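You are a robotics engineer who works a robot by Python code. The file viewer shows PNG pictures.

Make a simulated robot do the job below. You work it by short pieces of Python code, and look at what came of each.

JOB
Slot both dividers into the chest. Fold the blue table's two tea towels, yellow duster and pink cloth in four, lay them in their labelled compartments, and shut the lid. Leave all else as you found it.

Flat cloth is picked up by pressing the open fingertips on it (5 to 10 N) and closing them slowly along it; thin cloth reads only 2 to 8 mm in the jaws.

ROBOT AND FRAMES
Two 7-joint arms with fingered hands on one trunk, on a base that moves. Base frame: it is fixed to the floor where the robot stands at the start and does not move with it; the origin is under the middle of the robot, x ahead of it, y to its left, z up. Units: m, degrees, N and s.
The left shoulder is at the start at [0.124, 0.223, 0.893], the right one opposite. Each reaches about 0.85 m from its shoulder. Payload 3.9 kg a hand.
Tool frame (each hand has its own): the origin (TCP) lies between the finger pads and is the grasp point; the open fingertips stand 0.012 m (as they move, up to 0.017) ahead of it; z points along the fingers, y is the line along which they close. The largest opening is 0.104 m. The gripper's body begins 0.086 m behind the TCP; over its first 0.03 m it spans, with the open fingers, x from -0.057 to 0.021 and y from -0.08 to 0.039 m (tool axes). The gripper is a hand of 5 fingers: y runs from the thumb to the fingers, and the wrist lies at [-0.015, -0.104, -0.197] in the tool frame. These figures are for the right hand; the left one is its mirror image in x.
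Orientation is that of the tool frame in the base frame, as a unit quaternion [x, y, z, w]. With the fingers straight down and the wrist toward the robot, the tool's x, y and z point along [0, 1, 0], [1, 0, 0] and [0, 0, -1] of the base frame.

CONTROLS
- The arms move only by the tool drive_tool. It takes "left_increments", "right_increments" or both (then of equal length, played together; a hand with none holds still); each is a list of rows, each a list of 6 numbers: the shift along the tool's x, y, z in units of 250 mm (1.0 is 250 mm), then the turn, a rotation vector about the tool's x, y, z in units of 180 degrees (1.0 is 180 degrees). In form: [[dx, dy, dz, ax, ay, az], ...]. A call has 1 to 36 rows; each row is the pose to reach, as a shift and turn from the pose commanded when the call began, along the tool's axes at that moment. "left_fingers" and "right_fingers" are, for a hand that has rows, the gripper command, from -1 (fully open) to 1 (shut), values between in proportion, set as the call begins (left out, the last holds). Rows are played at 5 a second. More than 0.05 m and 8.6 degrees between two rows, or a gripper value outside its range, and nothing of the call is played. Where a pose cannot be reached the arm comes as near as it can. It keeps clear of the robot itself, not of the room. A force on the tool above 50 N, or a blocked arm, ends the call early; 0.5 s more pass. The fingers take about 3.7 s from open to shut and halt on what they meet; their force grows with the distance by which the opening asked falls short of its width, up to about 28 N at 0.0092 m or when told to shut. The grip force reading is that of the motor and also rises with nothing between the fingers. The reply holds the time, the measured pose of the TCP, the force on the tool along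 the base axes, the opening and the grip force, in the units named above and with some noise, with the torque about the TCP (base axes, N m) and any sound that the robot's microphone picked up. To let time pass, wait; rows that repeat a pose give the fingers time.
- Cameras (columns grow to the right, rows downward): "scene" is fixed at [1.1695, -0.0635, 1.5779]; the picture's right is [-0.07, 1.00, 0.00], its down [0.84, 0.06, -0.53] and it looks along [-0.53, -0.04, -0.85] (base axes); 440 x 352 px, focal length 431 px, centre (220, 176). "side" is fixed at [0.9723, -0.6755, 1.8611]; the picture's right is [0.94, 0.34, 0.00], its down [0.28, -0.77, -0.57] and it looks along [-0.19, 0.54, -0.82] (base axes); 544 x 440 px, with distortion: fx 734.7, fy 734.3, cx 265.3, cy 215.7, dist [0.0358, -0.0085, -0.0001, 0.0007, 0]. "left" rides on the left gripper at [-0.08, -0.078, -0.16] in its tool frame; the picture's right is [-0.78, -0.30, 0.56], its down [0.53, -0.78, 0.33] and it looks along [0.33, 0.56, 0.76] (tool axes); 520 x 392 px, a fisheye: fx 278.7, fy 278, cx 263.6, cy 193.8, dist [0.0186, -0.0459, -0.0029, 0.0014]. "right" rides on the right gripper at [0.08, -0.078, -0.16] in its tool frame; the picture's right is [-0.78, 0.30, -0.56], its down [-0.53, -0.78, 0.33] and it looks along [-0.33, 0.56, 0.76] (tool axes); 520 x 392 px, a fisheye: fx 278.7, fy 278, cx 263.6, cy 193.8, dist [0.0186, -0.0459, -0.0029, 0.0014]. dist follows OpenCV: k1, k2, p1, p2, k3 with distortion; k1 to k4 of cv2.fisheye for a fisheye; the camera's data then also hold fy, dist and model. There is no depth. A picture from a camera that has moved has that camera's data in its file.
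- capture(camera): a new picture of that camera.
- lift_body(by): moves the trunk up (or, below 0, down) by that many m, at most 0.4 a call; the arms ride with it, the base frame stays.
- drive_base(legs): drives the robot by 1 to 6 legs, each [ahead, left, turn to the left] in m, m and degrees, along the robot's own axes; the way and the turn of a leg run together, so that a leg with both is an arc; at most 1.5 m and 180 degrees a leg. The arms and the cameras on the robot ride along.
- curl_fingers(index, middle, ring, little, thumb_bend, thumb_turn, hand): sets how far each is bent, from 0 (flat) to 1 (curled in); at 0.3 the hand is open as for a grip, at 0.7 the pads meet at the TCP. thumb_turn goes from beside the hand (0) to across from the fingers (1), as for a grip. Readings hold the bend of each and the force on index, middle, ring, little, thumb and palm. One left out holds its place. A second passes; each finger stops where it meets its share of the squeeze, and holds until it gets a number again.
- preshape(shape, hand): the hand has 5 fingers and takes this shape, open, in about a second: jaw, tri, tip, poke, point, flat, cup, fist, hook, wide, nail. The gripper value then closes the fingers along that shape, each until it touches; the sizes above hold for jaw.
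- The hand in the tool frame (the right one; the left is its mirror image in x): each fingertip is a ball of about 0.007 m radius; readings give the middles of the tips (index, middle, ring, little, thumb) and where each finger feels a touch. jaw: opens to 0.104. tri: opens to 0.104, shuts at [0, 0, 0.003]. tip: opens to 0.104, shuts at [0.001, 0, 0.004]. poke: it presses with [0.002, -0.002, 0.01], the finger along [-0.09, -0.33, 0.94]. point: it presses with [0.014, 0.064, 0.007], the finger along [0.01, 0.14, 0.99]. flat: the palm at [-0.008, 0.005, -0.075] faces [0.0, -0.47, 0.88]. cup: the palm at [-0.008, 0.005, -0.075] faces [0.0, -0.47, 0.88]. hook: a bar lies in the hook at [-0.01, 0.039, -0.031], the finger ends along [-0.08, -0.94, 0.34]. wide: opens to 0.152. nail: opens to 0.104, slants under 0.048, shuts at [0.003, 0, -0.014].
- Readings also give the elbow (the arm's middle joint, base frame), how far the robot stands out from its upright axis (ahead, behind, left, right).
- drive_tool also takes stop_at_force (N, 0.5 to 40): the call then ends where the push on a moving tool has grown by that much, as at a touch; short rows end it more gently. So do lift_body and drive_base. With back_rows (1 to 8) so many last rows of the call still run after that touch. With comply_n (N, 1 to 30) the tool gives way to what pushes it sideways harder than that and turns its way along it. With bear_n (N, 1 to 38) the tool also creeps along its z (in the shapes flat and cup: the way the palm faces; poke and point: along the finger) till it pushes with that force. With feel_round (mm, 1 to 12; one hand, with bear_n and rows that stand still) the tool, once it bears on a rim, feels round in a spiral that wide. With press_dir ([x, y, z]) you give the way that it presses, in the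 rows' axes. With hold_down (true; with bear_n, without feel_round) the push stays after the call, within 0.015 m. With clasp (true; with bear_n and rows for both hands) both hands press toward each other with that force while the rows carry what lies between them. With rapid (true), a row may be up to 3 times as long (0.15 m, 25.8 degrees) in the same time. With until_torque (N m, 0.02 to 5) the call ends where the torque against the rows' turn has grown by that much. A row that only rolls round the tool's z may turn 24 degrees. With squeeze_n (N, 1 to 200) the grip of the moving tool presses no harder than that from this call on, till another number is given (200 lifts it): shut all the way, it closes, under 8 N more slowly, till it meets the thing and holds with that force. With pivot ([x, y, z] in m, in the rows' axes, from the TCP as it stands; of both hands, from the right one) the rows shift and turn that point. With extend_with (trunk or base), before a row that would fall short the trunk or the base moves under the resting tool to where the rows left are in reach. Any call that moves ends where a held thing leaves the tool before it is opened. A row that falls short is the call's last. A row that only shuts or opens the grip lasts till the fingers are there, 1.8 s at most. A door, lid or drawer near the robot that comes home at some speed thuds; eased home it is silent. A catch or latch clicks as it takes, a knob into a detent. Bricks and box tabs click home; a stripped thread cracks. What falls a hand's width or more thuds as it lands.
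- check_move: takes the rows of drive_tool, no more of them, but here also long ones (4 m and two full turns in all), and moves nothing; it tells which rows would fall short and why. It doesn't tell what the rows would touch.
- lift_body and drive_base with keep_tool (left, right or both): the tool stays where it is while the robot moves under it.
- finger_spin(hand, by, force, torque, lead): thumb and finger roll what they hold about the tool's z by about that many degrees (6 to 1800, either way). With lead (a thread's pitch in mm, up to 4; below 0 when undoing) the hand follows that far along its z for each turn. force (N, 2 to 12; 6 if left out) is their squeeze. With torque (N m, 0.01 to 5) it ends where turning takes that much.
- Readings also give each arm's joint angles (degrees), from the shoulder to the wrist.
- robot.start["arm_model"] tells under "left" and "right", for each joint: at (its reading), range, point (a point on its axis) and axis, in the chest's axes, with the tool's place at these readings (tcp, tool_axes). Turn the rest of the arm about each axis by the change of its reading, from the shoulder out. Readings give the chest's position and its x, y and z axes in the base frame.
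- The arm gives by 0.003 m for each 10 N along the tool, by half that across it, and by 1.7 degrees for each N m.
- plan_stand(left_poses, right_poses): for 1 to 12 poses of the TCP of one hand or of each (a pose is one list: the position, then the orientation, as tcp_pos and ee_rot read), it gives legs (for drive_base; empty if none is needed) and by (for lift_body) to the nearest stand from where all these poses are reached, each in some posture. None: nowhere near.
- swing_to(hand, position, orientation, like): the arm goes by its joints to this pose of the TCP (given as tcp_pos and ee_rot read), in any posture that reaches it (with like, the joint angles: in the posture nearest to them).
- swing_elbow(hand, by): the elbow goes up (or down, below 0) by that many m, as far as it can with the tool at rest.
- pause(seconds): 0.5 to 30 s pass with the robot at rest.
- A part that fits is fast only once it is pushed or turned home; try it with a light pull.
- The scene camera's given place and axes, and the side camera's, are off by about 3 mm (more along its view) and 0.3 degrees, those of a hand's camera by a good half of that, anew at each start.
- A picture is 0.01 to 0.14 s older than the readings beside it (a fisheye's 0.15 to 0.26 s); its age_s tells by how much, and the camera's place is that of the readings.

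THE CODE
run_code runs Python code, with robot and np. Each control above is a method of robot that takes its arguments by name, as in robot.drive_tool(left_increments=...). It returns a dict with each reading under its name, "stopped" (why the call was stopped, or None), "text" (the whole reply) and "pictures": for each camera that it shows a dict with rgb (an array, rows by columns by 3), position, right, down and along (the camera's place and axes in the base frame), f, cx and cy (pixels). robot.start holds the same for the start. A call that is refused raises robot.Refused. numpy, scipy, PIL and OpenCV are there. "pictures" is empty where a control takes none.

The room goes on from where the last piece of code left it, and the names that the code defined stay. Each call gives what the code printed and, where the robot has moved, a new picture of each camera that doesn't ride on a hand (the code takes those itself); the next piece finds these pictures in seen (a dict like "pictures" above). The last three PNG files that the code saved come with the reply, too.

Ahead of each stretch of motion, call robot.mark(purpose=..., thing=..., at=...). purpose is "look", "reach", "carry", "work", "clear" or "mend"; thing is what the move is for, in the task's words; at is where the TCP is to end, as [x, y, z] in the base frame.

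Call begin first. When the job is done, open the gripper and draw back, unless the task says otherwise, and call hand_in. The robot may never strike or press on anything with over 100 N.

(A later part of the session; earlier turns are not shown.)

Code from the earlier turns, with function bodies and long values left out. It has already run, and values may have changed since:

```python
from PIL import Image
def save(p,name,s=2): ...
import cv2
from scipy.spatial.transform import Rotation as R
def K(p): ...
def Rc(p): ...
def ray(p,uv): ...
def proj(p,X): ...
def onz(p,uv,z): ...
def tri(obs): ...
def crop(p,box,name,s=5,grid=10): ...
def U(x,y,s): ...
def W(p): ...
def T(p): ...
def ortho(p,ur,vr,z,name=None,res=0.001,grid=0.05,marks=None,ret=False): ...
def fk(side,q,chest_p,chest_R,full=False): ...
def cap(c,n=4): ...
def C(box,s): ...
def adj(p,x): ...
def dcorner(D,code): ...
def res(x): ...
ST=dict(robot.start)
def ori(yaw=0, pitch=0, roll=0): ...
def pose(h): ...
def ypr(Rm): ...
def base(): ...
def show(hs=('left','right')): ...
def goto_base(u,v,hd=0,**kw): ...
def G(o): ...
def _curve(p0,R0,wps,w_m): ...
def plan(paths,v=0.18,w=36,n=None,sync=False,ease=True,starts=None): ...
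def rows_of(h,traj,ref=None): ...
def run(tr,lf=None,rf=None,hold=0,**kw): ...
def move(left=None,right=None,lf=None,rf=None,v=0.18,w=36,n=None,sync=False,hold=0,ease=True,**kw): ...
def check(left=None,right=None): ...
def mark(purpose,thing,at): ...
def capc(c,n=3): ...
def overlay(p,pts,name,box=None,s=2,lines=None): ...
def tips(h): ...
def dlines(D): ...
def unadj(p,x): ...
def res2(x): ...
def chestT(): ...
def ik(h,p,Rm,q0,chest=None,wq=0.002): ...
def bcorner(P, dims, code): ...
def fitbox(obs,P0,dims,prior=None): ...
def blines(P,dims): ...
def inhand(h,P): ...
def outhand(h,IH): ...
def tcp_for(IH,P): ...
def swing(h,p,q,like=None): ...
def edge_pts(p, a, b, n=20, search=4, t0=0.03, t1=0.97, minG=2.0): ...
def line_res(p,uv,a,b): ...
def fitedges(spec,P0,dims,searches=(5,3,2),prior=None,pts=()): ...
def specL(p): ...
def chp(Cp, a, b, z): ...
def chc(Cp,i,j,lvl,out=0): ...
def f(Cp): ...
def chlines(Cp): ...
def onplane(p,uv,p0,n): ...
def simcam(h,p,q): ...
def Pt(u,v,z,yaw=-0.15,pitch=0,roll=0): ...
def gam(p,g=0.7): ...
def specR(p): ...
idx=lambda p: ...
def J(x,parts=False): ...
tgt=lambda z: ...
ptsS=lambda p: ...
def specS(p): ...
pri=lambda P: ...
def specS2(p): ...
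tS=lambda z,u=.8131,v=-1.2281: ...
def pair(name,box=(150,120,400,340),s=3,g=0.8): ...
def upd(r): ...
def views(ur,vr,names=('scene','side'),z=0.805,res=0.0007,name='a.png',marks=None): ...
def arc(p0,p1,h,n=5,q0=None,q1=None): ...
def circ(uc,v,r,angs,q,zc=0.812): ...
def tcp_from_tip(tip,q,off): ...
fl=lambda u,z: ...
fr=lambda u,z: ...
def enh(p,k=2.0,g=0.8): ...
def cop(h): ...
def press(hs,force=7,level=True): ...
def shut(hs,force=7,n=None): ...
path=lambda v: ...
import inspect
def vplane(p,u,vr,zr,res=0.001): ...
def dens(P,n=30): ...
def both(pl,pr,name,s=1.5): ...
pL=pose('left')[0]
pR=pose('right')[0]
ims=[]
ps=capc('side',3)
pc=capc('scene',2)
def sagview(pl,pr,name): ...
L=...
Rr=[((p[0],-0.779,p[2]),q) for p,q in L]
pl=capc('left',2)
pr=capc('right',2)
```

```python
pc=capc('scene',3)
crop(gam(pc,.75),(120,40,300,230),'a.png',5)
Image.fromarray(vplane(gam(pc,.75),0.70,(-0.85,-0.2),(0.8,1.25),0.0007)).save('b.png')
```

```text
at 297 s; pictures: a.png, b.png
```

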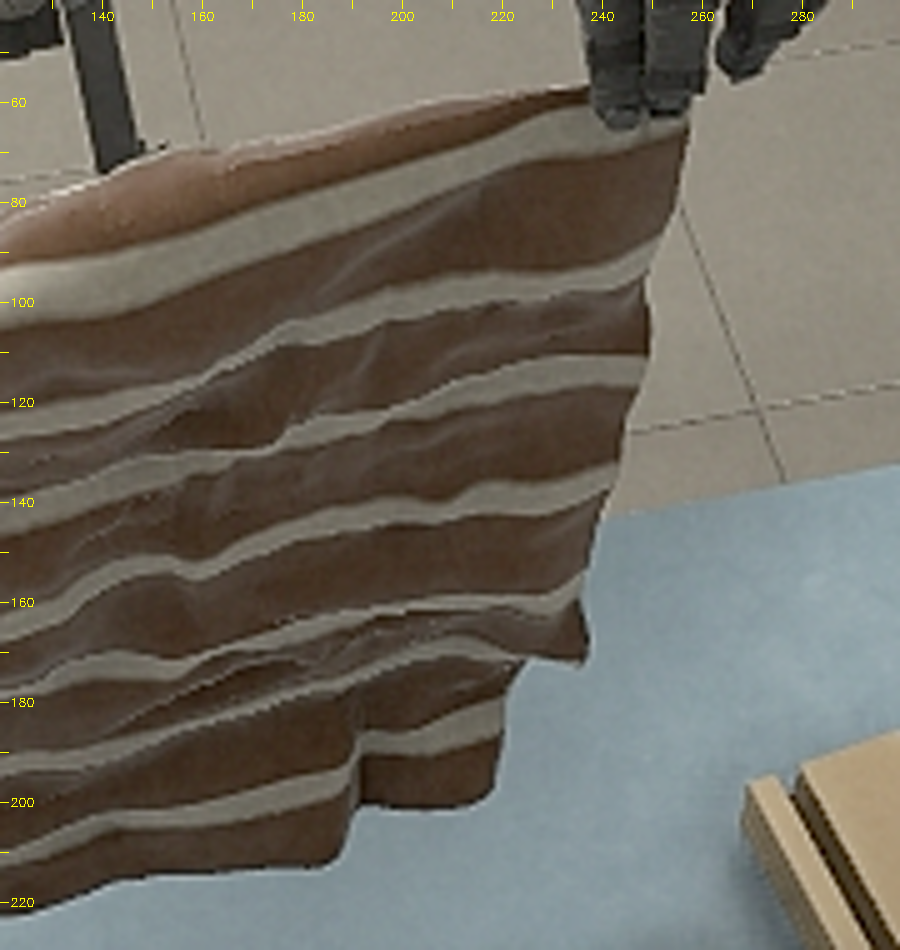

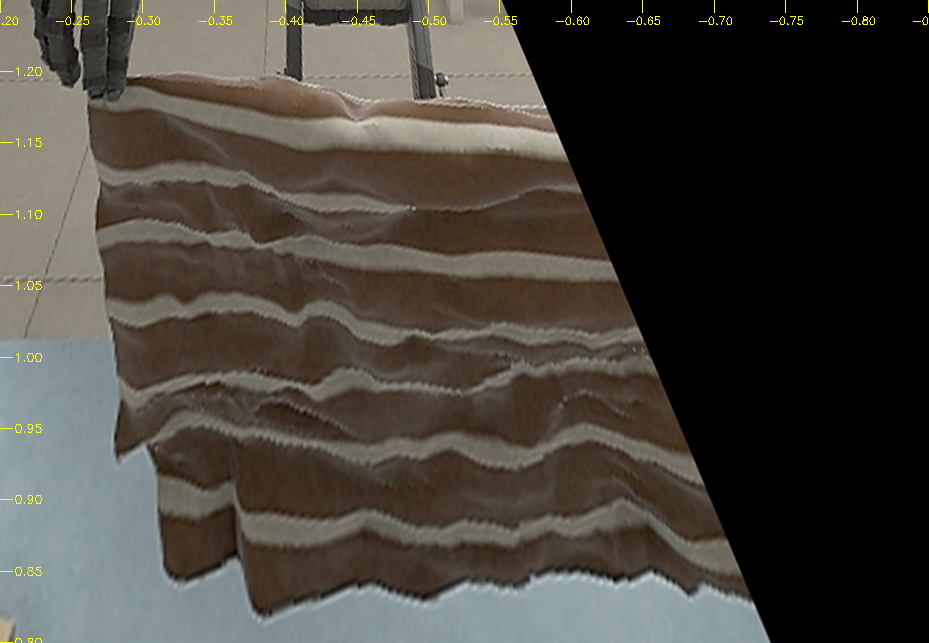

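```python
vl,vr_=-0.2815,-0.7785
pts=[(0.615,1.195,-22),(0.585,1.165,-18),(0.615,1.135,-14),(0.675,1.105,-10),(0.75,1.055,-5),(0.798,1.0,0),(0.79,0.965,0)]
L=[((u,vl,z),ori(0,p)) for u,z,p in pts]; Rr=[((u,vr_,z),ori(0,p)) for u,z,p in pts]
mark('work','brown tea towel',(0.79,vr_,0.965))
r=move(L,Rr,v=0.12,sync=True)
show()
ps=capc('side',3); pl=capc('left',2); pr=capc('right',2); pc=capc('scene',2)
both(pl,pr,'a.png')
ims=[ortho(gam(p,.8),(0.53,0.88),(-0.87,-0.2),0.803,None,res=0.001) for p in (pl,pr,ps,pc)]
Image.fromarray(np.vstack([np.hstack(ims[:2]),np.hstack(ims[2:])])).save('b.png')
```

```text
t 302.6 stopped: None | base [ 0.152  -0.5375  0.6   ] chest [ 0.1327 -0.5353  1.2109] [-0.325, 0.067]
  left [ 0.7899 -0.2813  0.9646] ypr [-0.3 -0.2 -0.1] F [-0.1 -0.1  0.2] M [-0.   -0.01  0.  ] open 0.0 ff [0.0, 0.0, 0.0, 0.0, 0.1, 0.0] 
     q [91.2, 40.9, -99.2, 76.8, 66.3, -52.1, 45.7] elb [ 0.4266 -0.1096  1.209 ]
  right [ 0.7906 -0.7788  0.9651] ypr [ 0.2 -0.2  0.1] F [-0.3  0.1 -0.1] M [-0.   -0.04  0.  ] open 0.0 ff [0.0, 0.0, 0.1, 0.0, 0.0, 0.1] 
     q [85.5, 42.0, -89.6, 78.2, 61.3, -57.1, 45.1] elb [ 0.4292 -0.9594  1.186 ]
at 303 s; pictures: scene, side, a.png, b.png
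```

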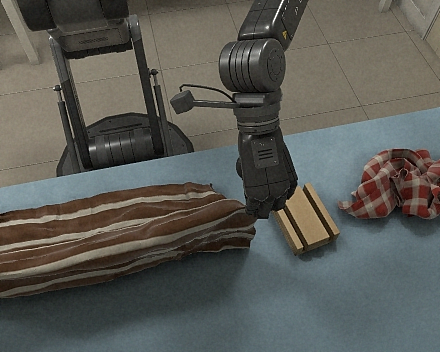

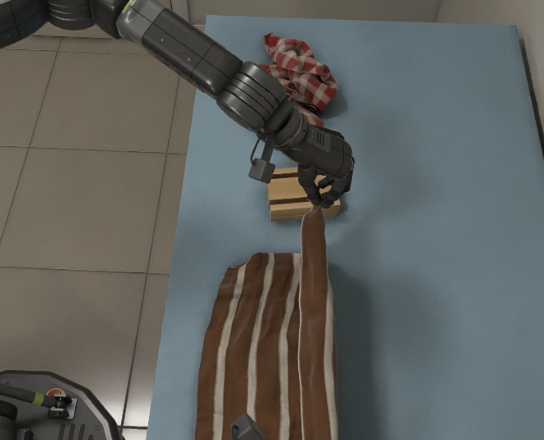

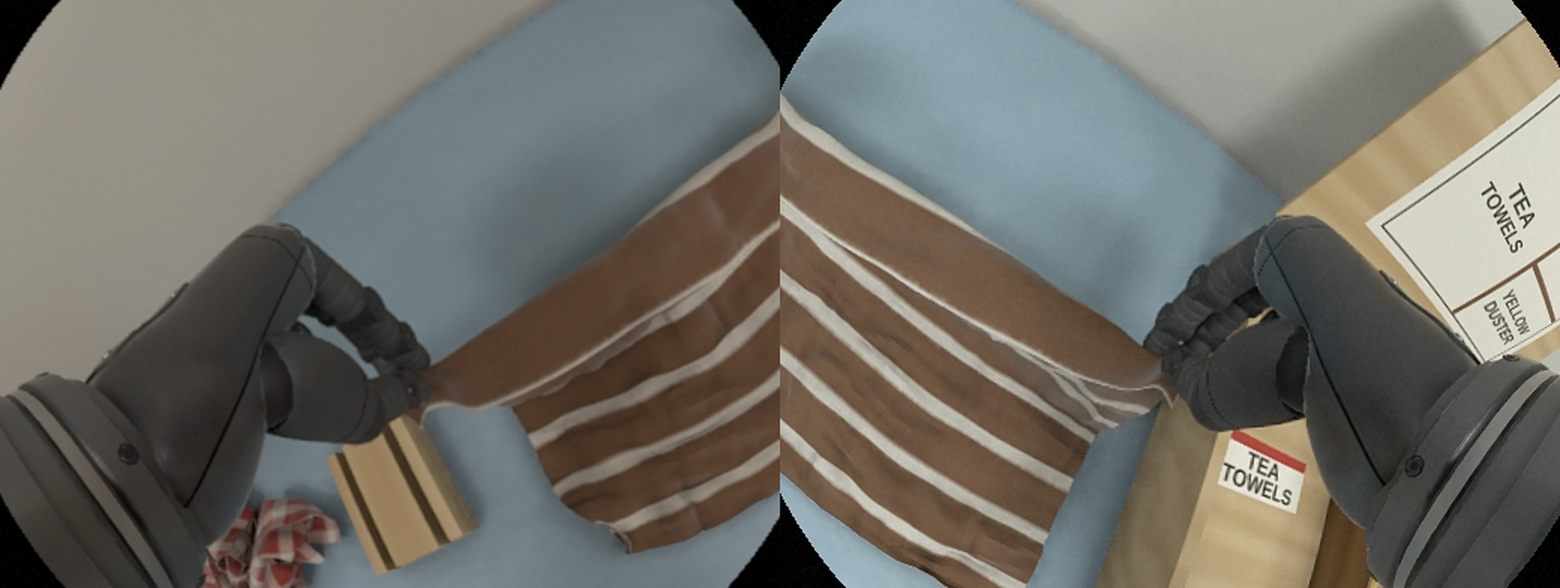

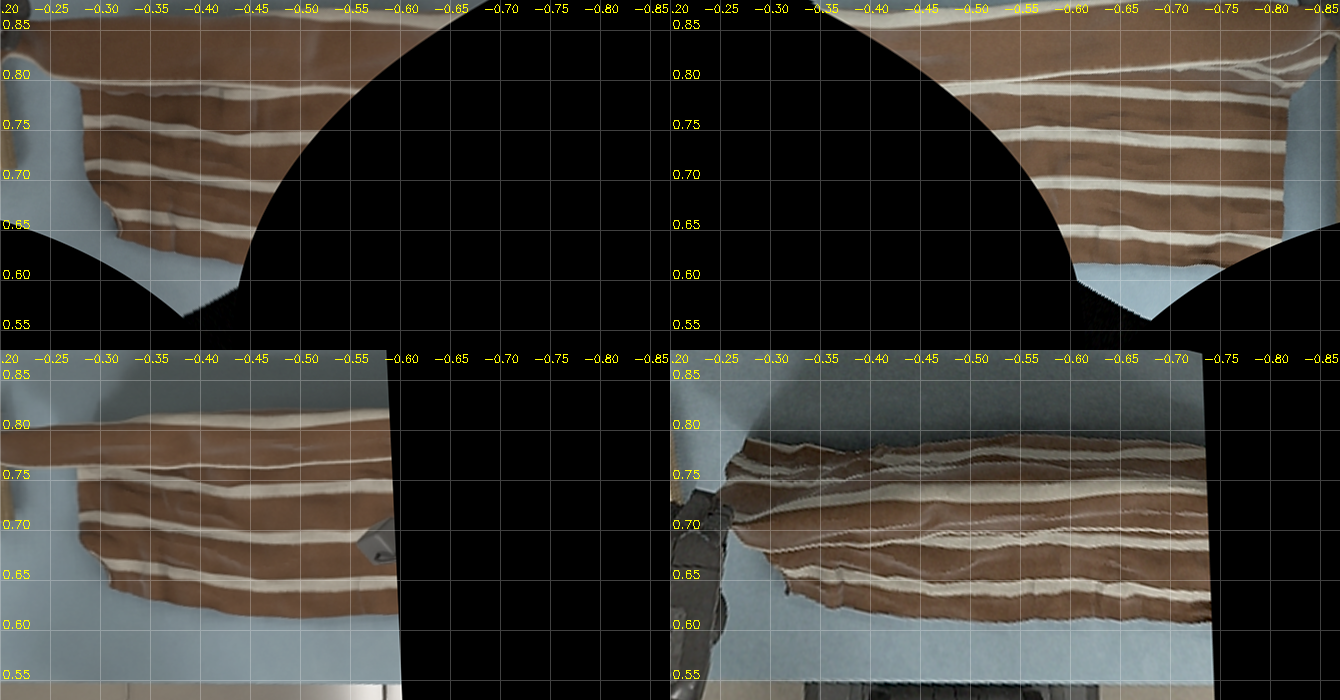

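```python
pl=capc('left',4); ps=capc('side',4); pc=capc('scene',4)
crop(gam(pl,.7),(350,290,470,392),'t1.png',6); crop(gam(ps,.7),(205,235,285,303),'t2.png',9); crop(gam(pc,.7),(175,165,255,233),'t3.png',9)
Image.fromarray(np.hstack([np.array(Image.open(f)) for f in ('t1.png','t2.png','t3.png')])).save('a.png')
import os
for f in ('t1.png','t2.png','t3.png'): os.remove(f)
```

```text
at 303 s; pictures: none, as the robot has not moved
```

```python
def cropim(p,box,s,g=0.75):
    x0,y0,x1,y1=box
    im=np.asarray(gam(p,g)['rgb']).astype(np.uint8)[y0:y1,x0:x1]
    return cv2.resize(im,None,fx=s,fy=s,interpolation=cv2.INTER_CUBIC)
def row(ims,name):
    H=max(i.shape[0] for i in ims)
    Image.fromarray(np.hstack([np.pad(i,((0,H-i.shape[0]),(0,4),(0,0))) for i in ims])).save(name)
row([cropim(pl,(360,300,460,392),6),cropim(ps,(210,240,270,300),9),cropim(pc,(185,170,245,230),9)],'c1.png')
```

```text
at 303 s; pictures: c1.png
```

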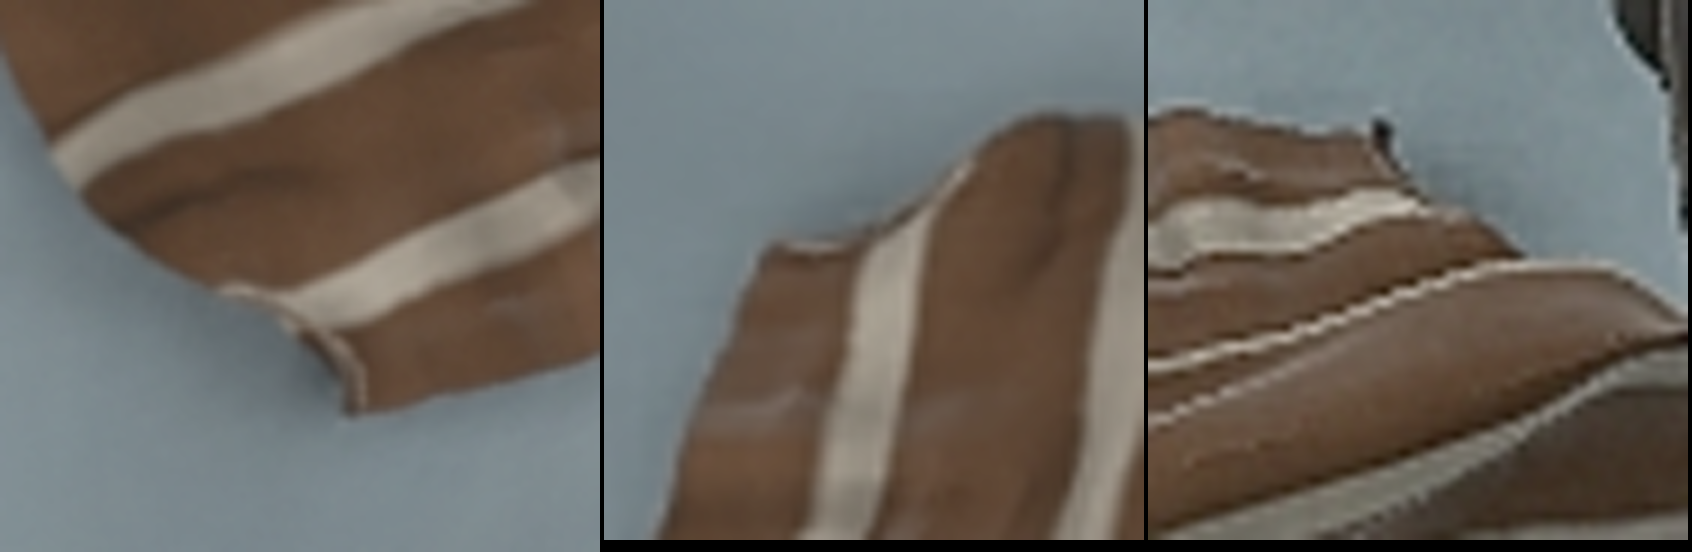

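```python
pts=[(0.738,0.938,2),(0.678,0.895,5),(0.648,0.86,7),(0.644,0.832,7)]
vs=[0.008,0.014,0.016,0.016]
L=[((u+0.016,vl-d,z),ori(0,p)) for (u,z,p),d in zip(pts,vs)]; Rr=[((u,vr_-d,z),ori(0,p)) for (u,z,p),d in zip(pts,vs)]
mark('work','brown tea towel',Rr[-1][0])
r=move(L,Rr,v=0.09,sync=True)
show()
ps=capc('side',3); pl=capc('left',2); pr=capc('right',2); pc=capc('scene',2)
both(pl,pr,'a.png')
def quad(ur,vr,name='b.png',z=0.805,res=0.001,ps_=None):
    ims=[ortho(gam(p,.8),ur,vr,z,None,res=res) for p in (ps_ or (pl,pr,ps,pc))]
    Image.fromarray(np.vstack([np.hstack(ims[:2]),np.hstack(ims[2:])])).save(name)
quad((0.53,0.88),(-0.87,-0.2))
```

```text
t 306.4 stopped: None | base [ 0.152  -0.5375  0.6   ] chest [ 0.1315 -0.5354  1.2107] [-0.325, 0.067]
  left [ 0.6591 -0.2977  0.833 ] ypr [0.2 7.3 0.3] F [-0.  -0.1  0.7] M [0.01 0.03 0.01] open 0.0 ff [0.0, 0.0, 0.1, 0.0, 0.0, 0.0] 
     q [80.2, 48.5, -105.7, 97.7, 49.3, -52.5, 67.2] elb [ 0.3926 -0.0772  1.162 ]
  right [ 0.6431 -0.794   0.8326] ypr [-0.2  7.  -0. ] F [0.  0.1 0.5] M [-0.02  0.03  0.01] open 0.0 ff [0.0, 0.1, 0.0, 0.1, 0.0, 0.1] 
     q [71.4, 55.6, -95.0, 102.0, 46.1, -55.1, 63.0] elb [ 0.3641 -1.0148  1.141 ]
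at 306 s; pictures: scene, side, a.png, b.png
```

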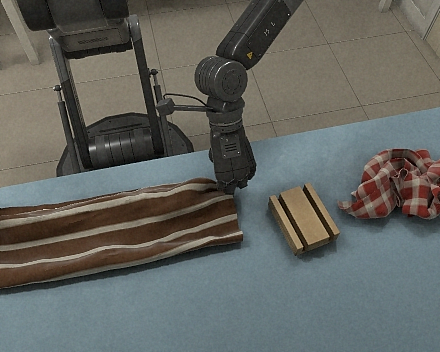

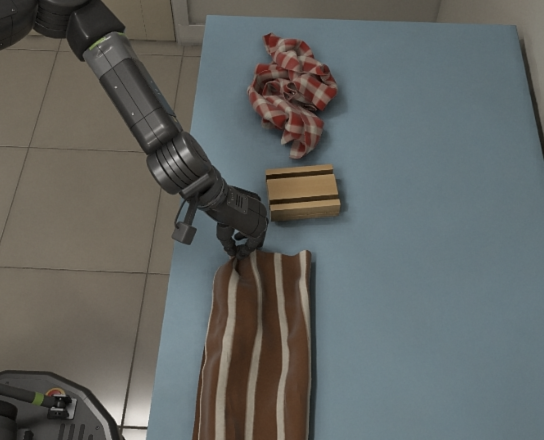

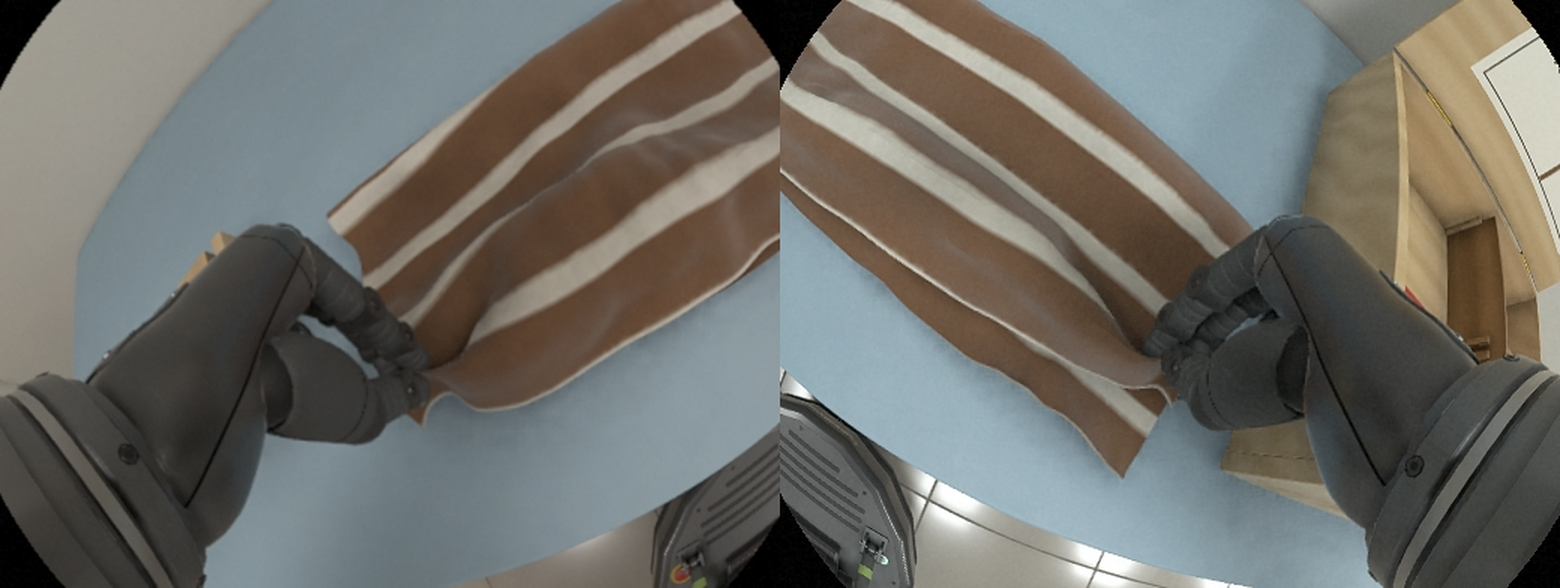

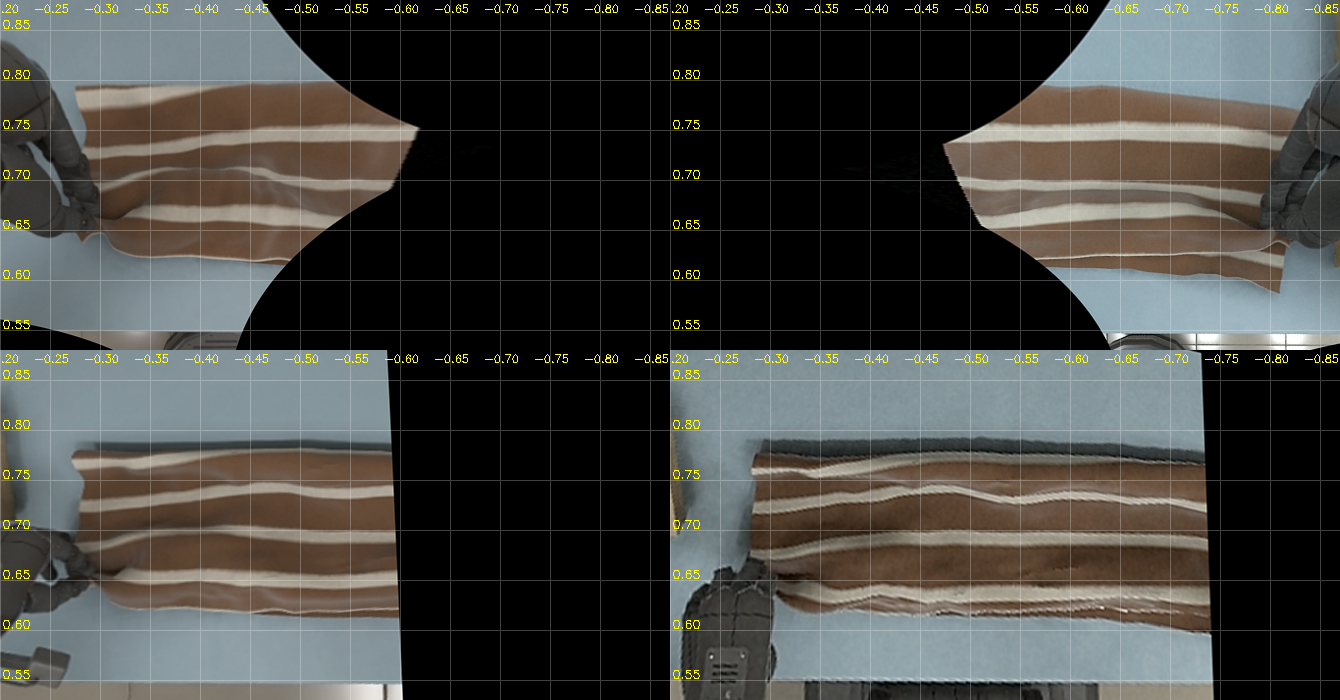

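```python
mark('clear','brown tea towel',(0.63,-0.794,0.90))
r=move([((0.657,-0.2975,0.824),ori(0,4))],[((0.634,-0.7945,0.824),ori(0,4))],n=2)
r=move([((0.655,-0.2975,0.825),ori(0,4))],[((0.631,-0.7945,0.825),ori(0,4))],n=5,lf=G(0.035),rf=G(0.035))
r=move([((0.652,-0.295,0.85),ori(0,2)),((0.65,-0.30,0.92),ori(0,0))],[((0.628,-0.797,0.85),ori(0,2)),((0.63,-0.79,0.92),ori(0,0))],v=0.12,sync=True,lf=G(0.05),rf=G(0.05))
show()
ps=capc('side',3); pl=capc('left',2); pr=capc('right',2); pc=capc('scene',2)
both(pl,pr,'a.png'); quad((0.53,0.88),(-0.87,-0.2))
```

```text
t 310.5 stopped: None | base [ 0.152  -0.5375  0.6   ] chest [ 0.1312 -0.5354  1.2101] [-0.325, 0.067]
  left [ 0.6498 -0.2998  0.9206] ypr [-0.2 -0.   0.2] F [0.2 0.2 0.2] M [-0.02  0.04 -0.01] open 0.0495 ff [0.0, 0.0, 0.0, 0.0, 0.1, 0.0] 
     q [86.8, 55.6, -101.8, 111.5, 46.3, -59.5, 70.2] elb [ 0.366  -0.0512  1.191 ]
  right [ 0.6301 -0.7909  0.9207] ypr [-0.2  0.3  0.2] F [-0.7 -0.1  0. ] M [ 0.   -0.09  0.  ] open 0.0498 ff [0.0, 0.0, 0.0, 0.1, 0.1, 0.0] 
     q [77.7, 62.8, -91.3, 116.1, 45.0, -62.1, 66.1] elb [ 0.3382 -1.0383  1.171 ]
at 311 s; pictures: scene, side, a.png, b.png
```

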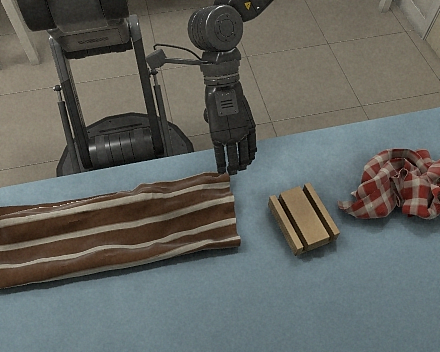

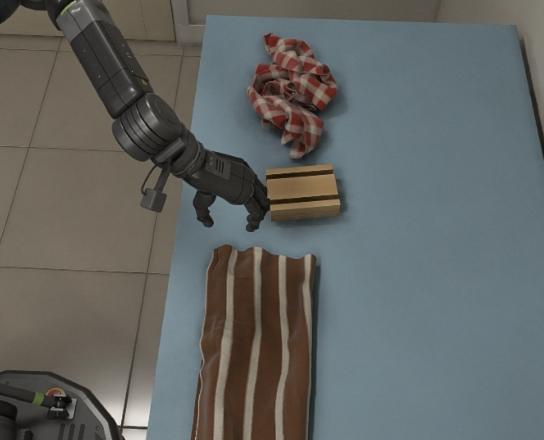

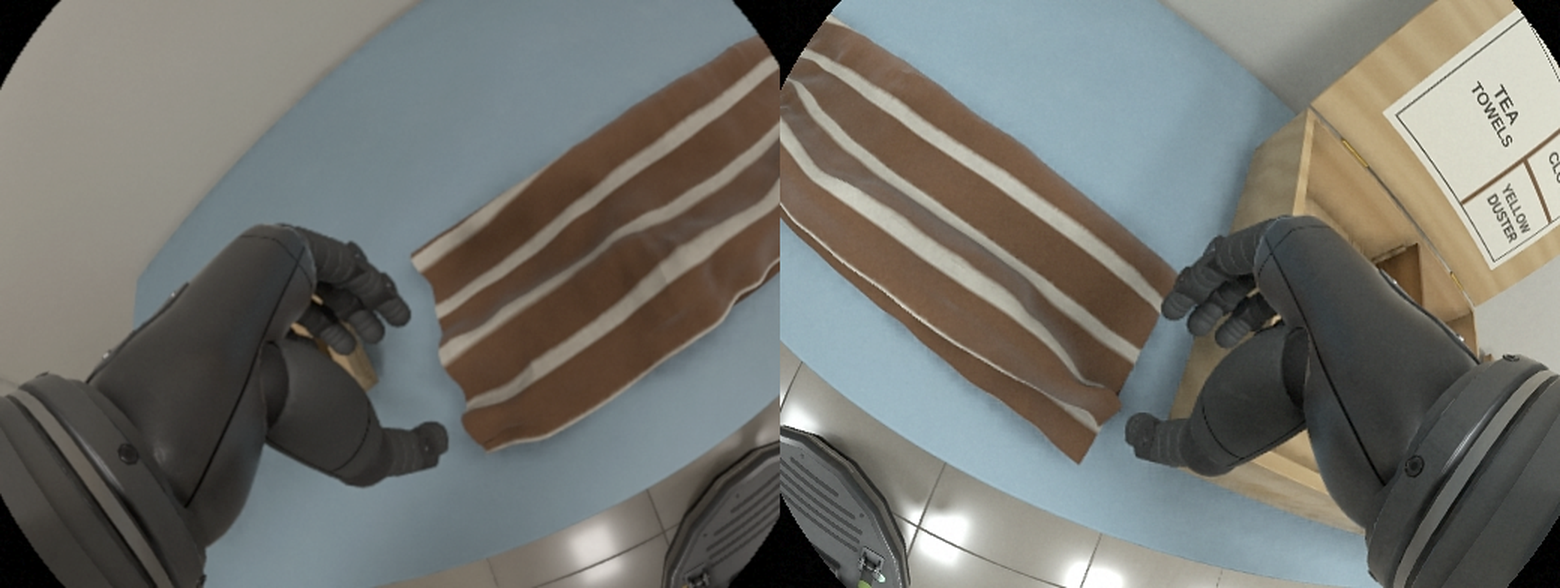

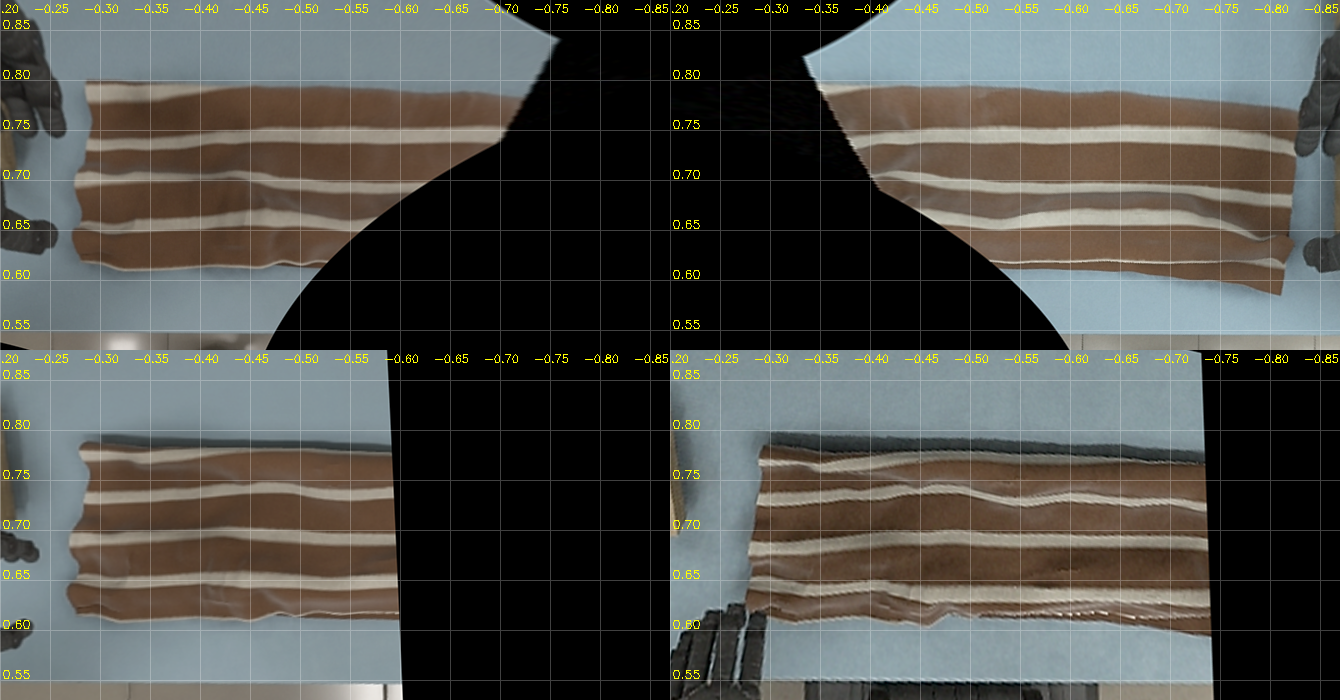

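```python
def relto(p,Rm,bfrom,bto):
    # pose that, held now (base bto), becomes (p,Rm) once the base stands at bfrom
    Rz=lambda a:R.from_euler('z',a,degrees=True).as_matrix()
    A=Rz(bto[2]-bfrom[2]); q=A@(np.array(p,float)-[bfrom[0],bfrom[1],0])+[bto[0],bto[1],0]
    return q,A@Rm
B2=(0.26,-0.79,32)
gl=np.array([0.640,-0.549,0.822]); gr=np.array([0.760,-0.549,0.822]); ql=ori(62,-0.3); qr=ori(118,-0.3)
b=base()
up=np.array([0,0,0.10])
L=[relto(gl+up,ql,B2,b),relto(gl,ql,B2,b)]; Rr=[relto(gr+up,qr,B2,b),relto(gr,qr,B2,b)]
print([x[0] for x in L+Rr])
check(L,Rr)
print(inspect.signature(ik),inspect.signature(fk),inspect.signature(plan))
```

```text
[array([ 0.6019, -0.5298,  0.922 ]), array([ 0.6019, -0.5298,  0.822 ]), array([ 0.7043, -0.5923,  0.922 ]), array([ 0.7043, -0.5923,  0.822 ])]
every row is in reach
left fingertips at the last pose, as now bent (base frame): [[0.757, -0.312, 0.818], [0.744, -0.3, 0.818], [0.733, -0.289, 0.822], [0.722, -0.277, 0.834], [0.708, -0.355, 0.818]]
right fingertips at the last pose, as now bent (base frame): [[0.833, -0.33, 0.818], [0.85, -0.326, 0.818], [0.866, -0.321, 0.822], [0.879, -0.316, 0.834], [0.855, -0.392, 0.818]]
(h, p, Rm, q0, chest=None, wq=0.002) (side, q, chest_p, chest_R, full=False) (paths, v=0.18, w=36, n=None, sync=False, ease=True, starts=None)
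at 311 s; pictures: scene, side
```

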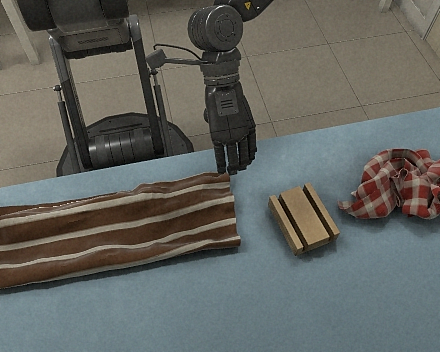

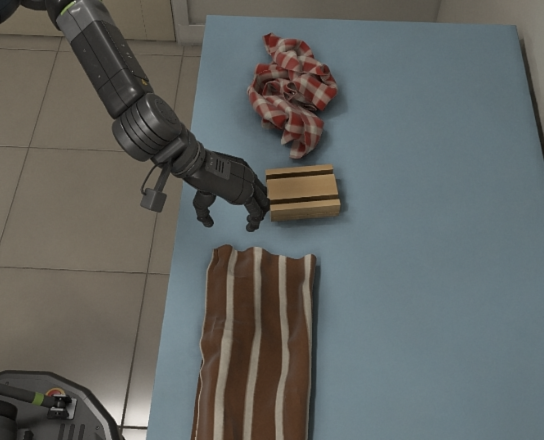

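```python
up=np.array([0,0,0.085])
L=[relto(gl+up,ql,B2,b)]; Rr=[relto(gr+up,qr,B2,b)]
mark('reach','brown tea towel',gr)
r=move(L,Rr,v=0.18,w=40,sync=True)
show()
if ST['stopped'] is None:
    r=goto_base(*B2); show()
ps=capc('side',3); pl=capc('left',2); pr=capc('right',2); pc=capc('scene',2)
both(pl,pr,'a.png'); quad((0.53,0.88),(-0.87,-0.2))
```

```text
t 313.5 stopped: None | base [ 0.152  -0.5375  0.6   ] chest [ 0.1325 -0.536   1.21  ] [-0.325, 0.067]
  left [ 0.601  -0.5311  0.9068] ypr [30.4 -0.4  0. ] F [0.1 0.2 0.2] M [-0.03  0.01  0.  ] open 0.0495 ff [0.0, 0.0, 0.1, 0.1, 0.0, 0.1] 
     q [80.0, 10.1, -97.2, 100.5, 45.4, -102.9, 120.0] elb [ 0.487  -0.2712  1.145 ]
  right [ 0.7032 -0.5921  0.9071] ypr [86.9 -0.3 -0. ] F [-0.4 -0.3 -0.1] M [ 0.04 -0.04 -0.02] open 0.0501 ff [0.1, 0.0, 0.1, 0.1, 0.0, 0.1] 
     q [77.8, 25.6, -85.7, 65.6, 110.2, -59.7, -56.3] elb [ 0.4696 -0.8787  1.142 ]
t 316.1 stopped: None | base [ 0.2651 -0.7912 32.6   ] chest [ 0.2464 -0.802   1.21  ] [-0.324, 0.067]
  left [ 0.6421 -0.5498  0.9064] ypr [62.2 -0.4  0.2] F [ 0.2 -0.1  0.2] M [-0.    0.03  0.02] open 0.0495 ff [0.0, 0.0, 0.0, 0.0, 0.0, 0.0] 
     q [80.0, 10.1, -97.2, 100.3, 45.4, -102.7, 119.8] elb [ 0.4071 -0.389   1.145 ]
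  right [ 0.7612 -0.5484  0.907 ] ypr [118.6  -0.5   0. ] F [-0.2 -0.   0. ] M [-0.   -0.04 -0.01] open 0.0501 ff [0.1, 0.0, 0.0, 0.0, 0.0, 0.1] 
     q [77.8, 25.7, -85.7, 65.6, 110.2, -59.6, -56.2] elb [ 0.7128 -0.9144  1.142 ]
at 316 s; pictures: scene, side, a.png, b.png
```

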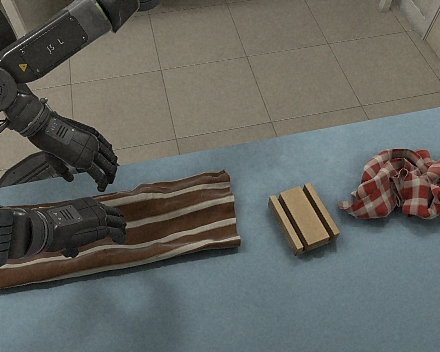

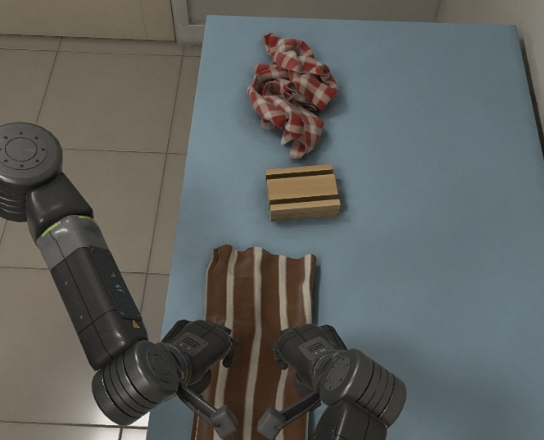

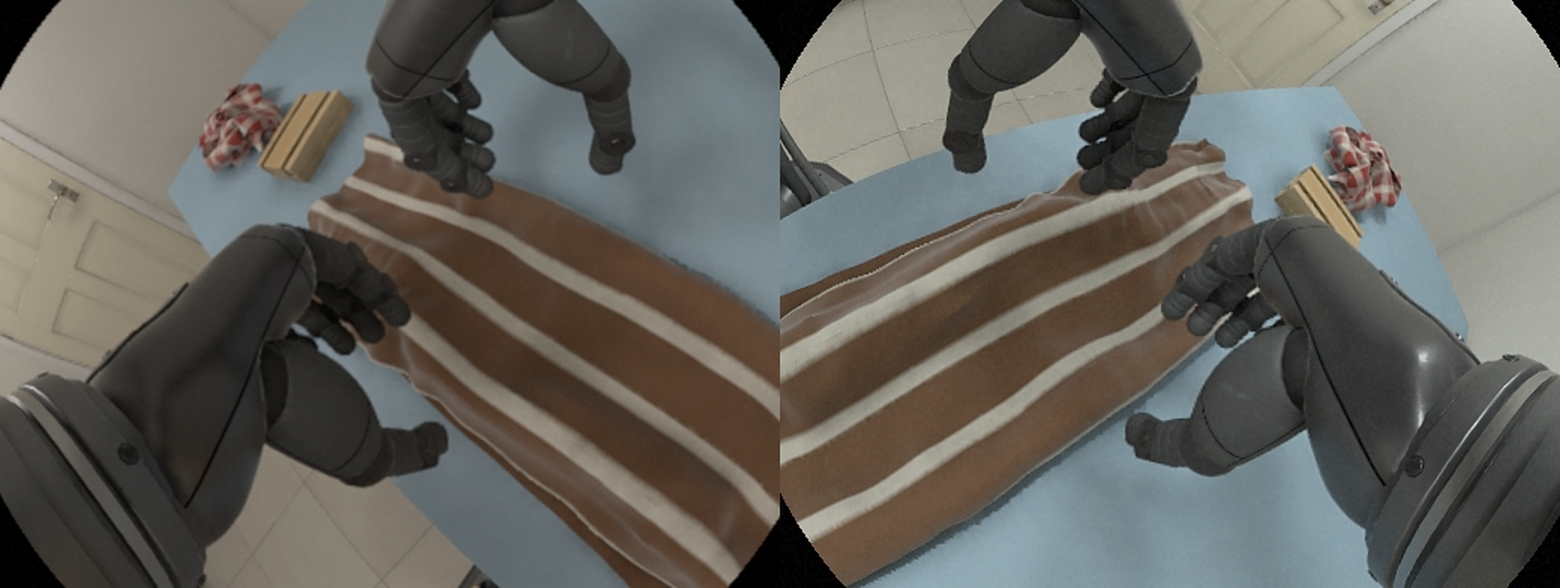

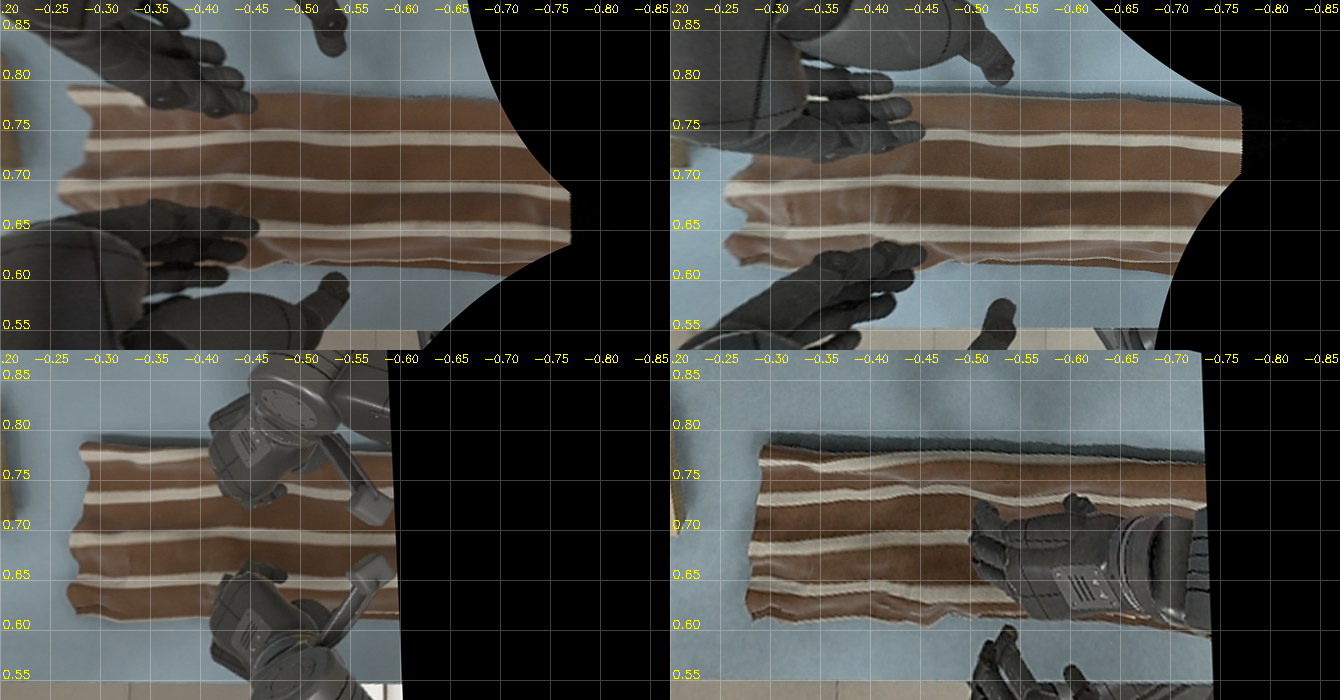

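```python
gl=np.array([0.6415,-0.5465,0.821]); gr=np.array([0.7595,-0.554,0.821]); ql=ori(60.5,-0.3); qr=ori(116.5,-0.3)
mark('reach','brown tea towel',gr)
r=move([(gl,ql)],[(gr,qr)],v=0.12,sync=True)
show(); print(tips('left')[[0,1,4]],tips('right')[[0,1,4]])
mark('work','brown tea towel',gr-[0,0,0.007])
r=press(['left','right'],8)
pl=capc('left',2); pr=capc('right',2); both(pl,pr,'a.png')
```

```text
t 317.6 stopped: None | base [ 0.265  -0.7913 32.6   ] chest [ 0.2458 -0.8016  1.2109] [-0.324, 0.067]
  left [ 0.6414 -0.546   0.8208] ypr [60.8 -0.4 -0.1] F [-0.1 -0.1  0.5] M [-0.02  0.01  0.  ] open 0.0495 ff [0.1, 0.0, 0.0, 0.1, 0.1, 0.0] 
     q [72.4, 9.4, -103.6, 93.7, 37.1, -93.9, 120.8] elb [ 0.3991 -0.3981  1.102 ]
  right [ 0.7593 -0.5538  0.8212] ypr [116.7  -0.3   0.1] F [-0.3 -0.2  0.3] M [ 0.   -0.05 -0.02] open 0.0501 ff [0.0, 0.0, 0.0, 0.0, 0.0, 0.0] 
     q [68.9, 23.3, -85.0, 59.4, 107.6, -54.1, -61.7] elb [ 0.6978 -0.9087  1.096 ]
[[ 0.6624 -0.5205  0.8166]
 [ 0.6478 -0.5126  0.8167]
 [ 0.6253 -0.5743  0.817 ]] [[ 0.7395 -0.5279  0.8177]
 [ 0.7544 -0.5208  0.8175]
 [ 0.7741 -0.5836  0.8183]]
  press left F 8.2 cop -0.0264 z 0.8134 pitch -0.2 -> 0.7
  press right F 6.5 cop -0.0162 z 0.8124 pitch -0.4 -> 0.42
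  press left F 6.9 cop -0.0124 z 0.8133 pitch 0.3 -> 0.0
  press right F 8.5 cop 0.0109 z 0.8129 pitch -0.1 -> 0.0
at 320 s; pictures: scene, side, a.png
```

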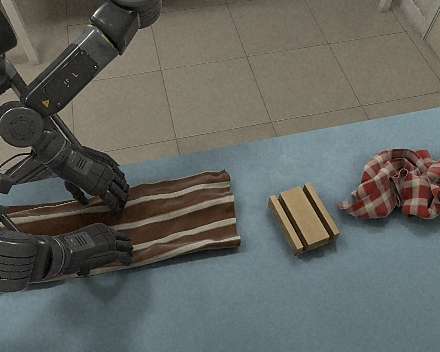

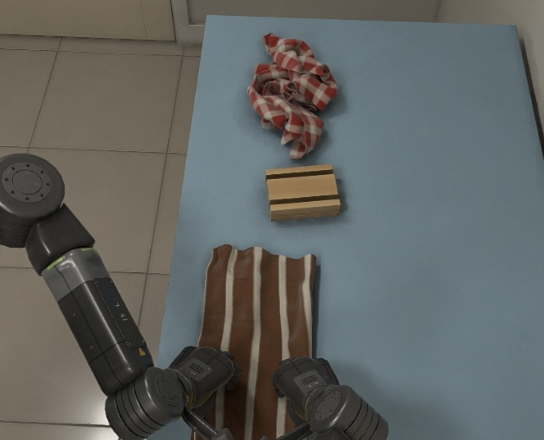

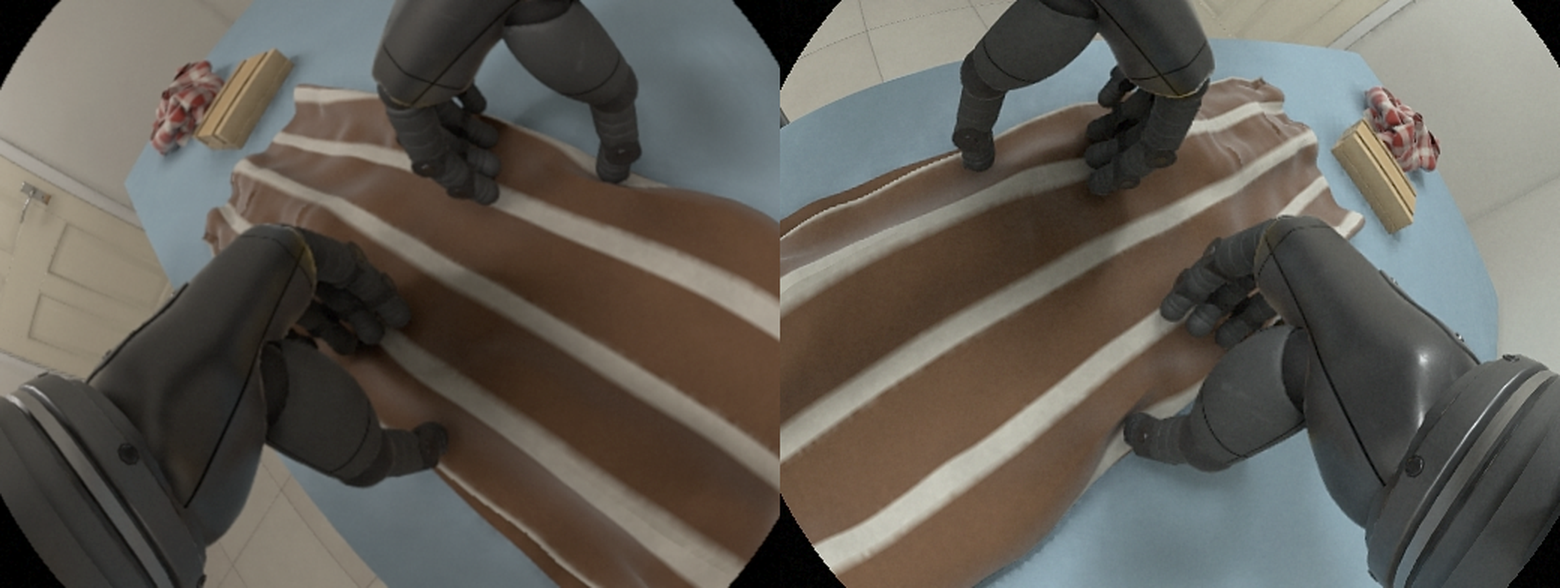

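```python
r=shut(['left','right'],8)
show()
pl=capc('left',2); pr=capc('right',2); both(pl,pr,'a.png')
mark('carry','brown tea towel',gr+[0,0,0.06])
r=move([(gl+[0,0,0.06],ql)],[(gr+[0,0,0.06],qr)],v=0.08,sync=True)
show()
pl=capc('left',2); pr=capc('right',2); both(pl,pr,'b.png')
pc=capc('scene',3); row([cropim(pc,(0,130,260,310),5)],'c.png')
```

```text
t 323.8 stopped: None | base [ 0.265  -0.7913 32.6   ] chest [ 0.2441 -0.8025  1.2109] [-0.324, 0.067]
  left [ 0.6438 -0.5461  0.8134] ypr [60.7 -0.2 -0.4] F [3.1 0.6 7.6] M [ 0.06 -0.06  0.  ] open 0.0009 ff [0.1, 0.1, 0.0, 0.0, 0.0, 0.0] 
     q [71.3, 9.2, -103.5, 92.1, 36.3, -92.5, 120.1] elb [ 0.3972 -0.4006  1.097 ]
  right [ 0.757  -0.5523  0.8133] ypr [116.8  -0.1  -0. ] F [-3.8 -1.4  8.1] M [0.1  0.01 0.04] open 0.0054 ff [0.0, 0.1, 0.0, 0.1, 0.0, 0.0] 
     q [68.0, 22.2, -84.8, 57.9, 107.2, -53.9, -62.5] elb [ 0.6949 -0.9047  1.091 ]
t 325.6 stopped: None | base [ 0.265  -0.7913 32.6   ] chest [ 0.2459 -0.8016  1.2101] [-0.324, 0.067]
  left [ 0.6406 -0.5464  0.8765] ypr [60.1  0.4  0.2] F [ 4.3 -0.5 -0.8] M [ 0.02 -0.02  0.02] open 0.0003 ff [0.0, 0.1, 0.1, 0.0, 0.1, 0.0] 
     q [77.1, 11.1, -99.0, 99.1, 42.2, -98.8, 118.1] elb [ 0.4004 -0.387   1.129 ]
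  right [ 0.7587 -0.5549  0.8757] ypr [116.5   0.    0.5] F [-4.4  0.2  0.3] M [ 0.03  0.03 -0.01] open 0.0048 ff [0.1, 0.0, 0.0, 0.0, 0.1, 0.0] 
     q [73.3, 26.0, -83.4, 65.9, 105.9, -58.0, -54.7] elb [ 0.7089 -0.9205  1.12  ]
at 326 s; pictures: scene, side, a.png, b.png, c.png
```

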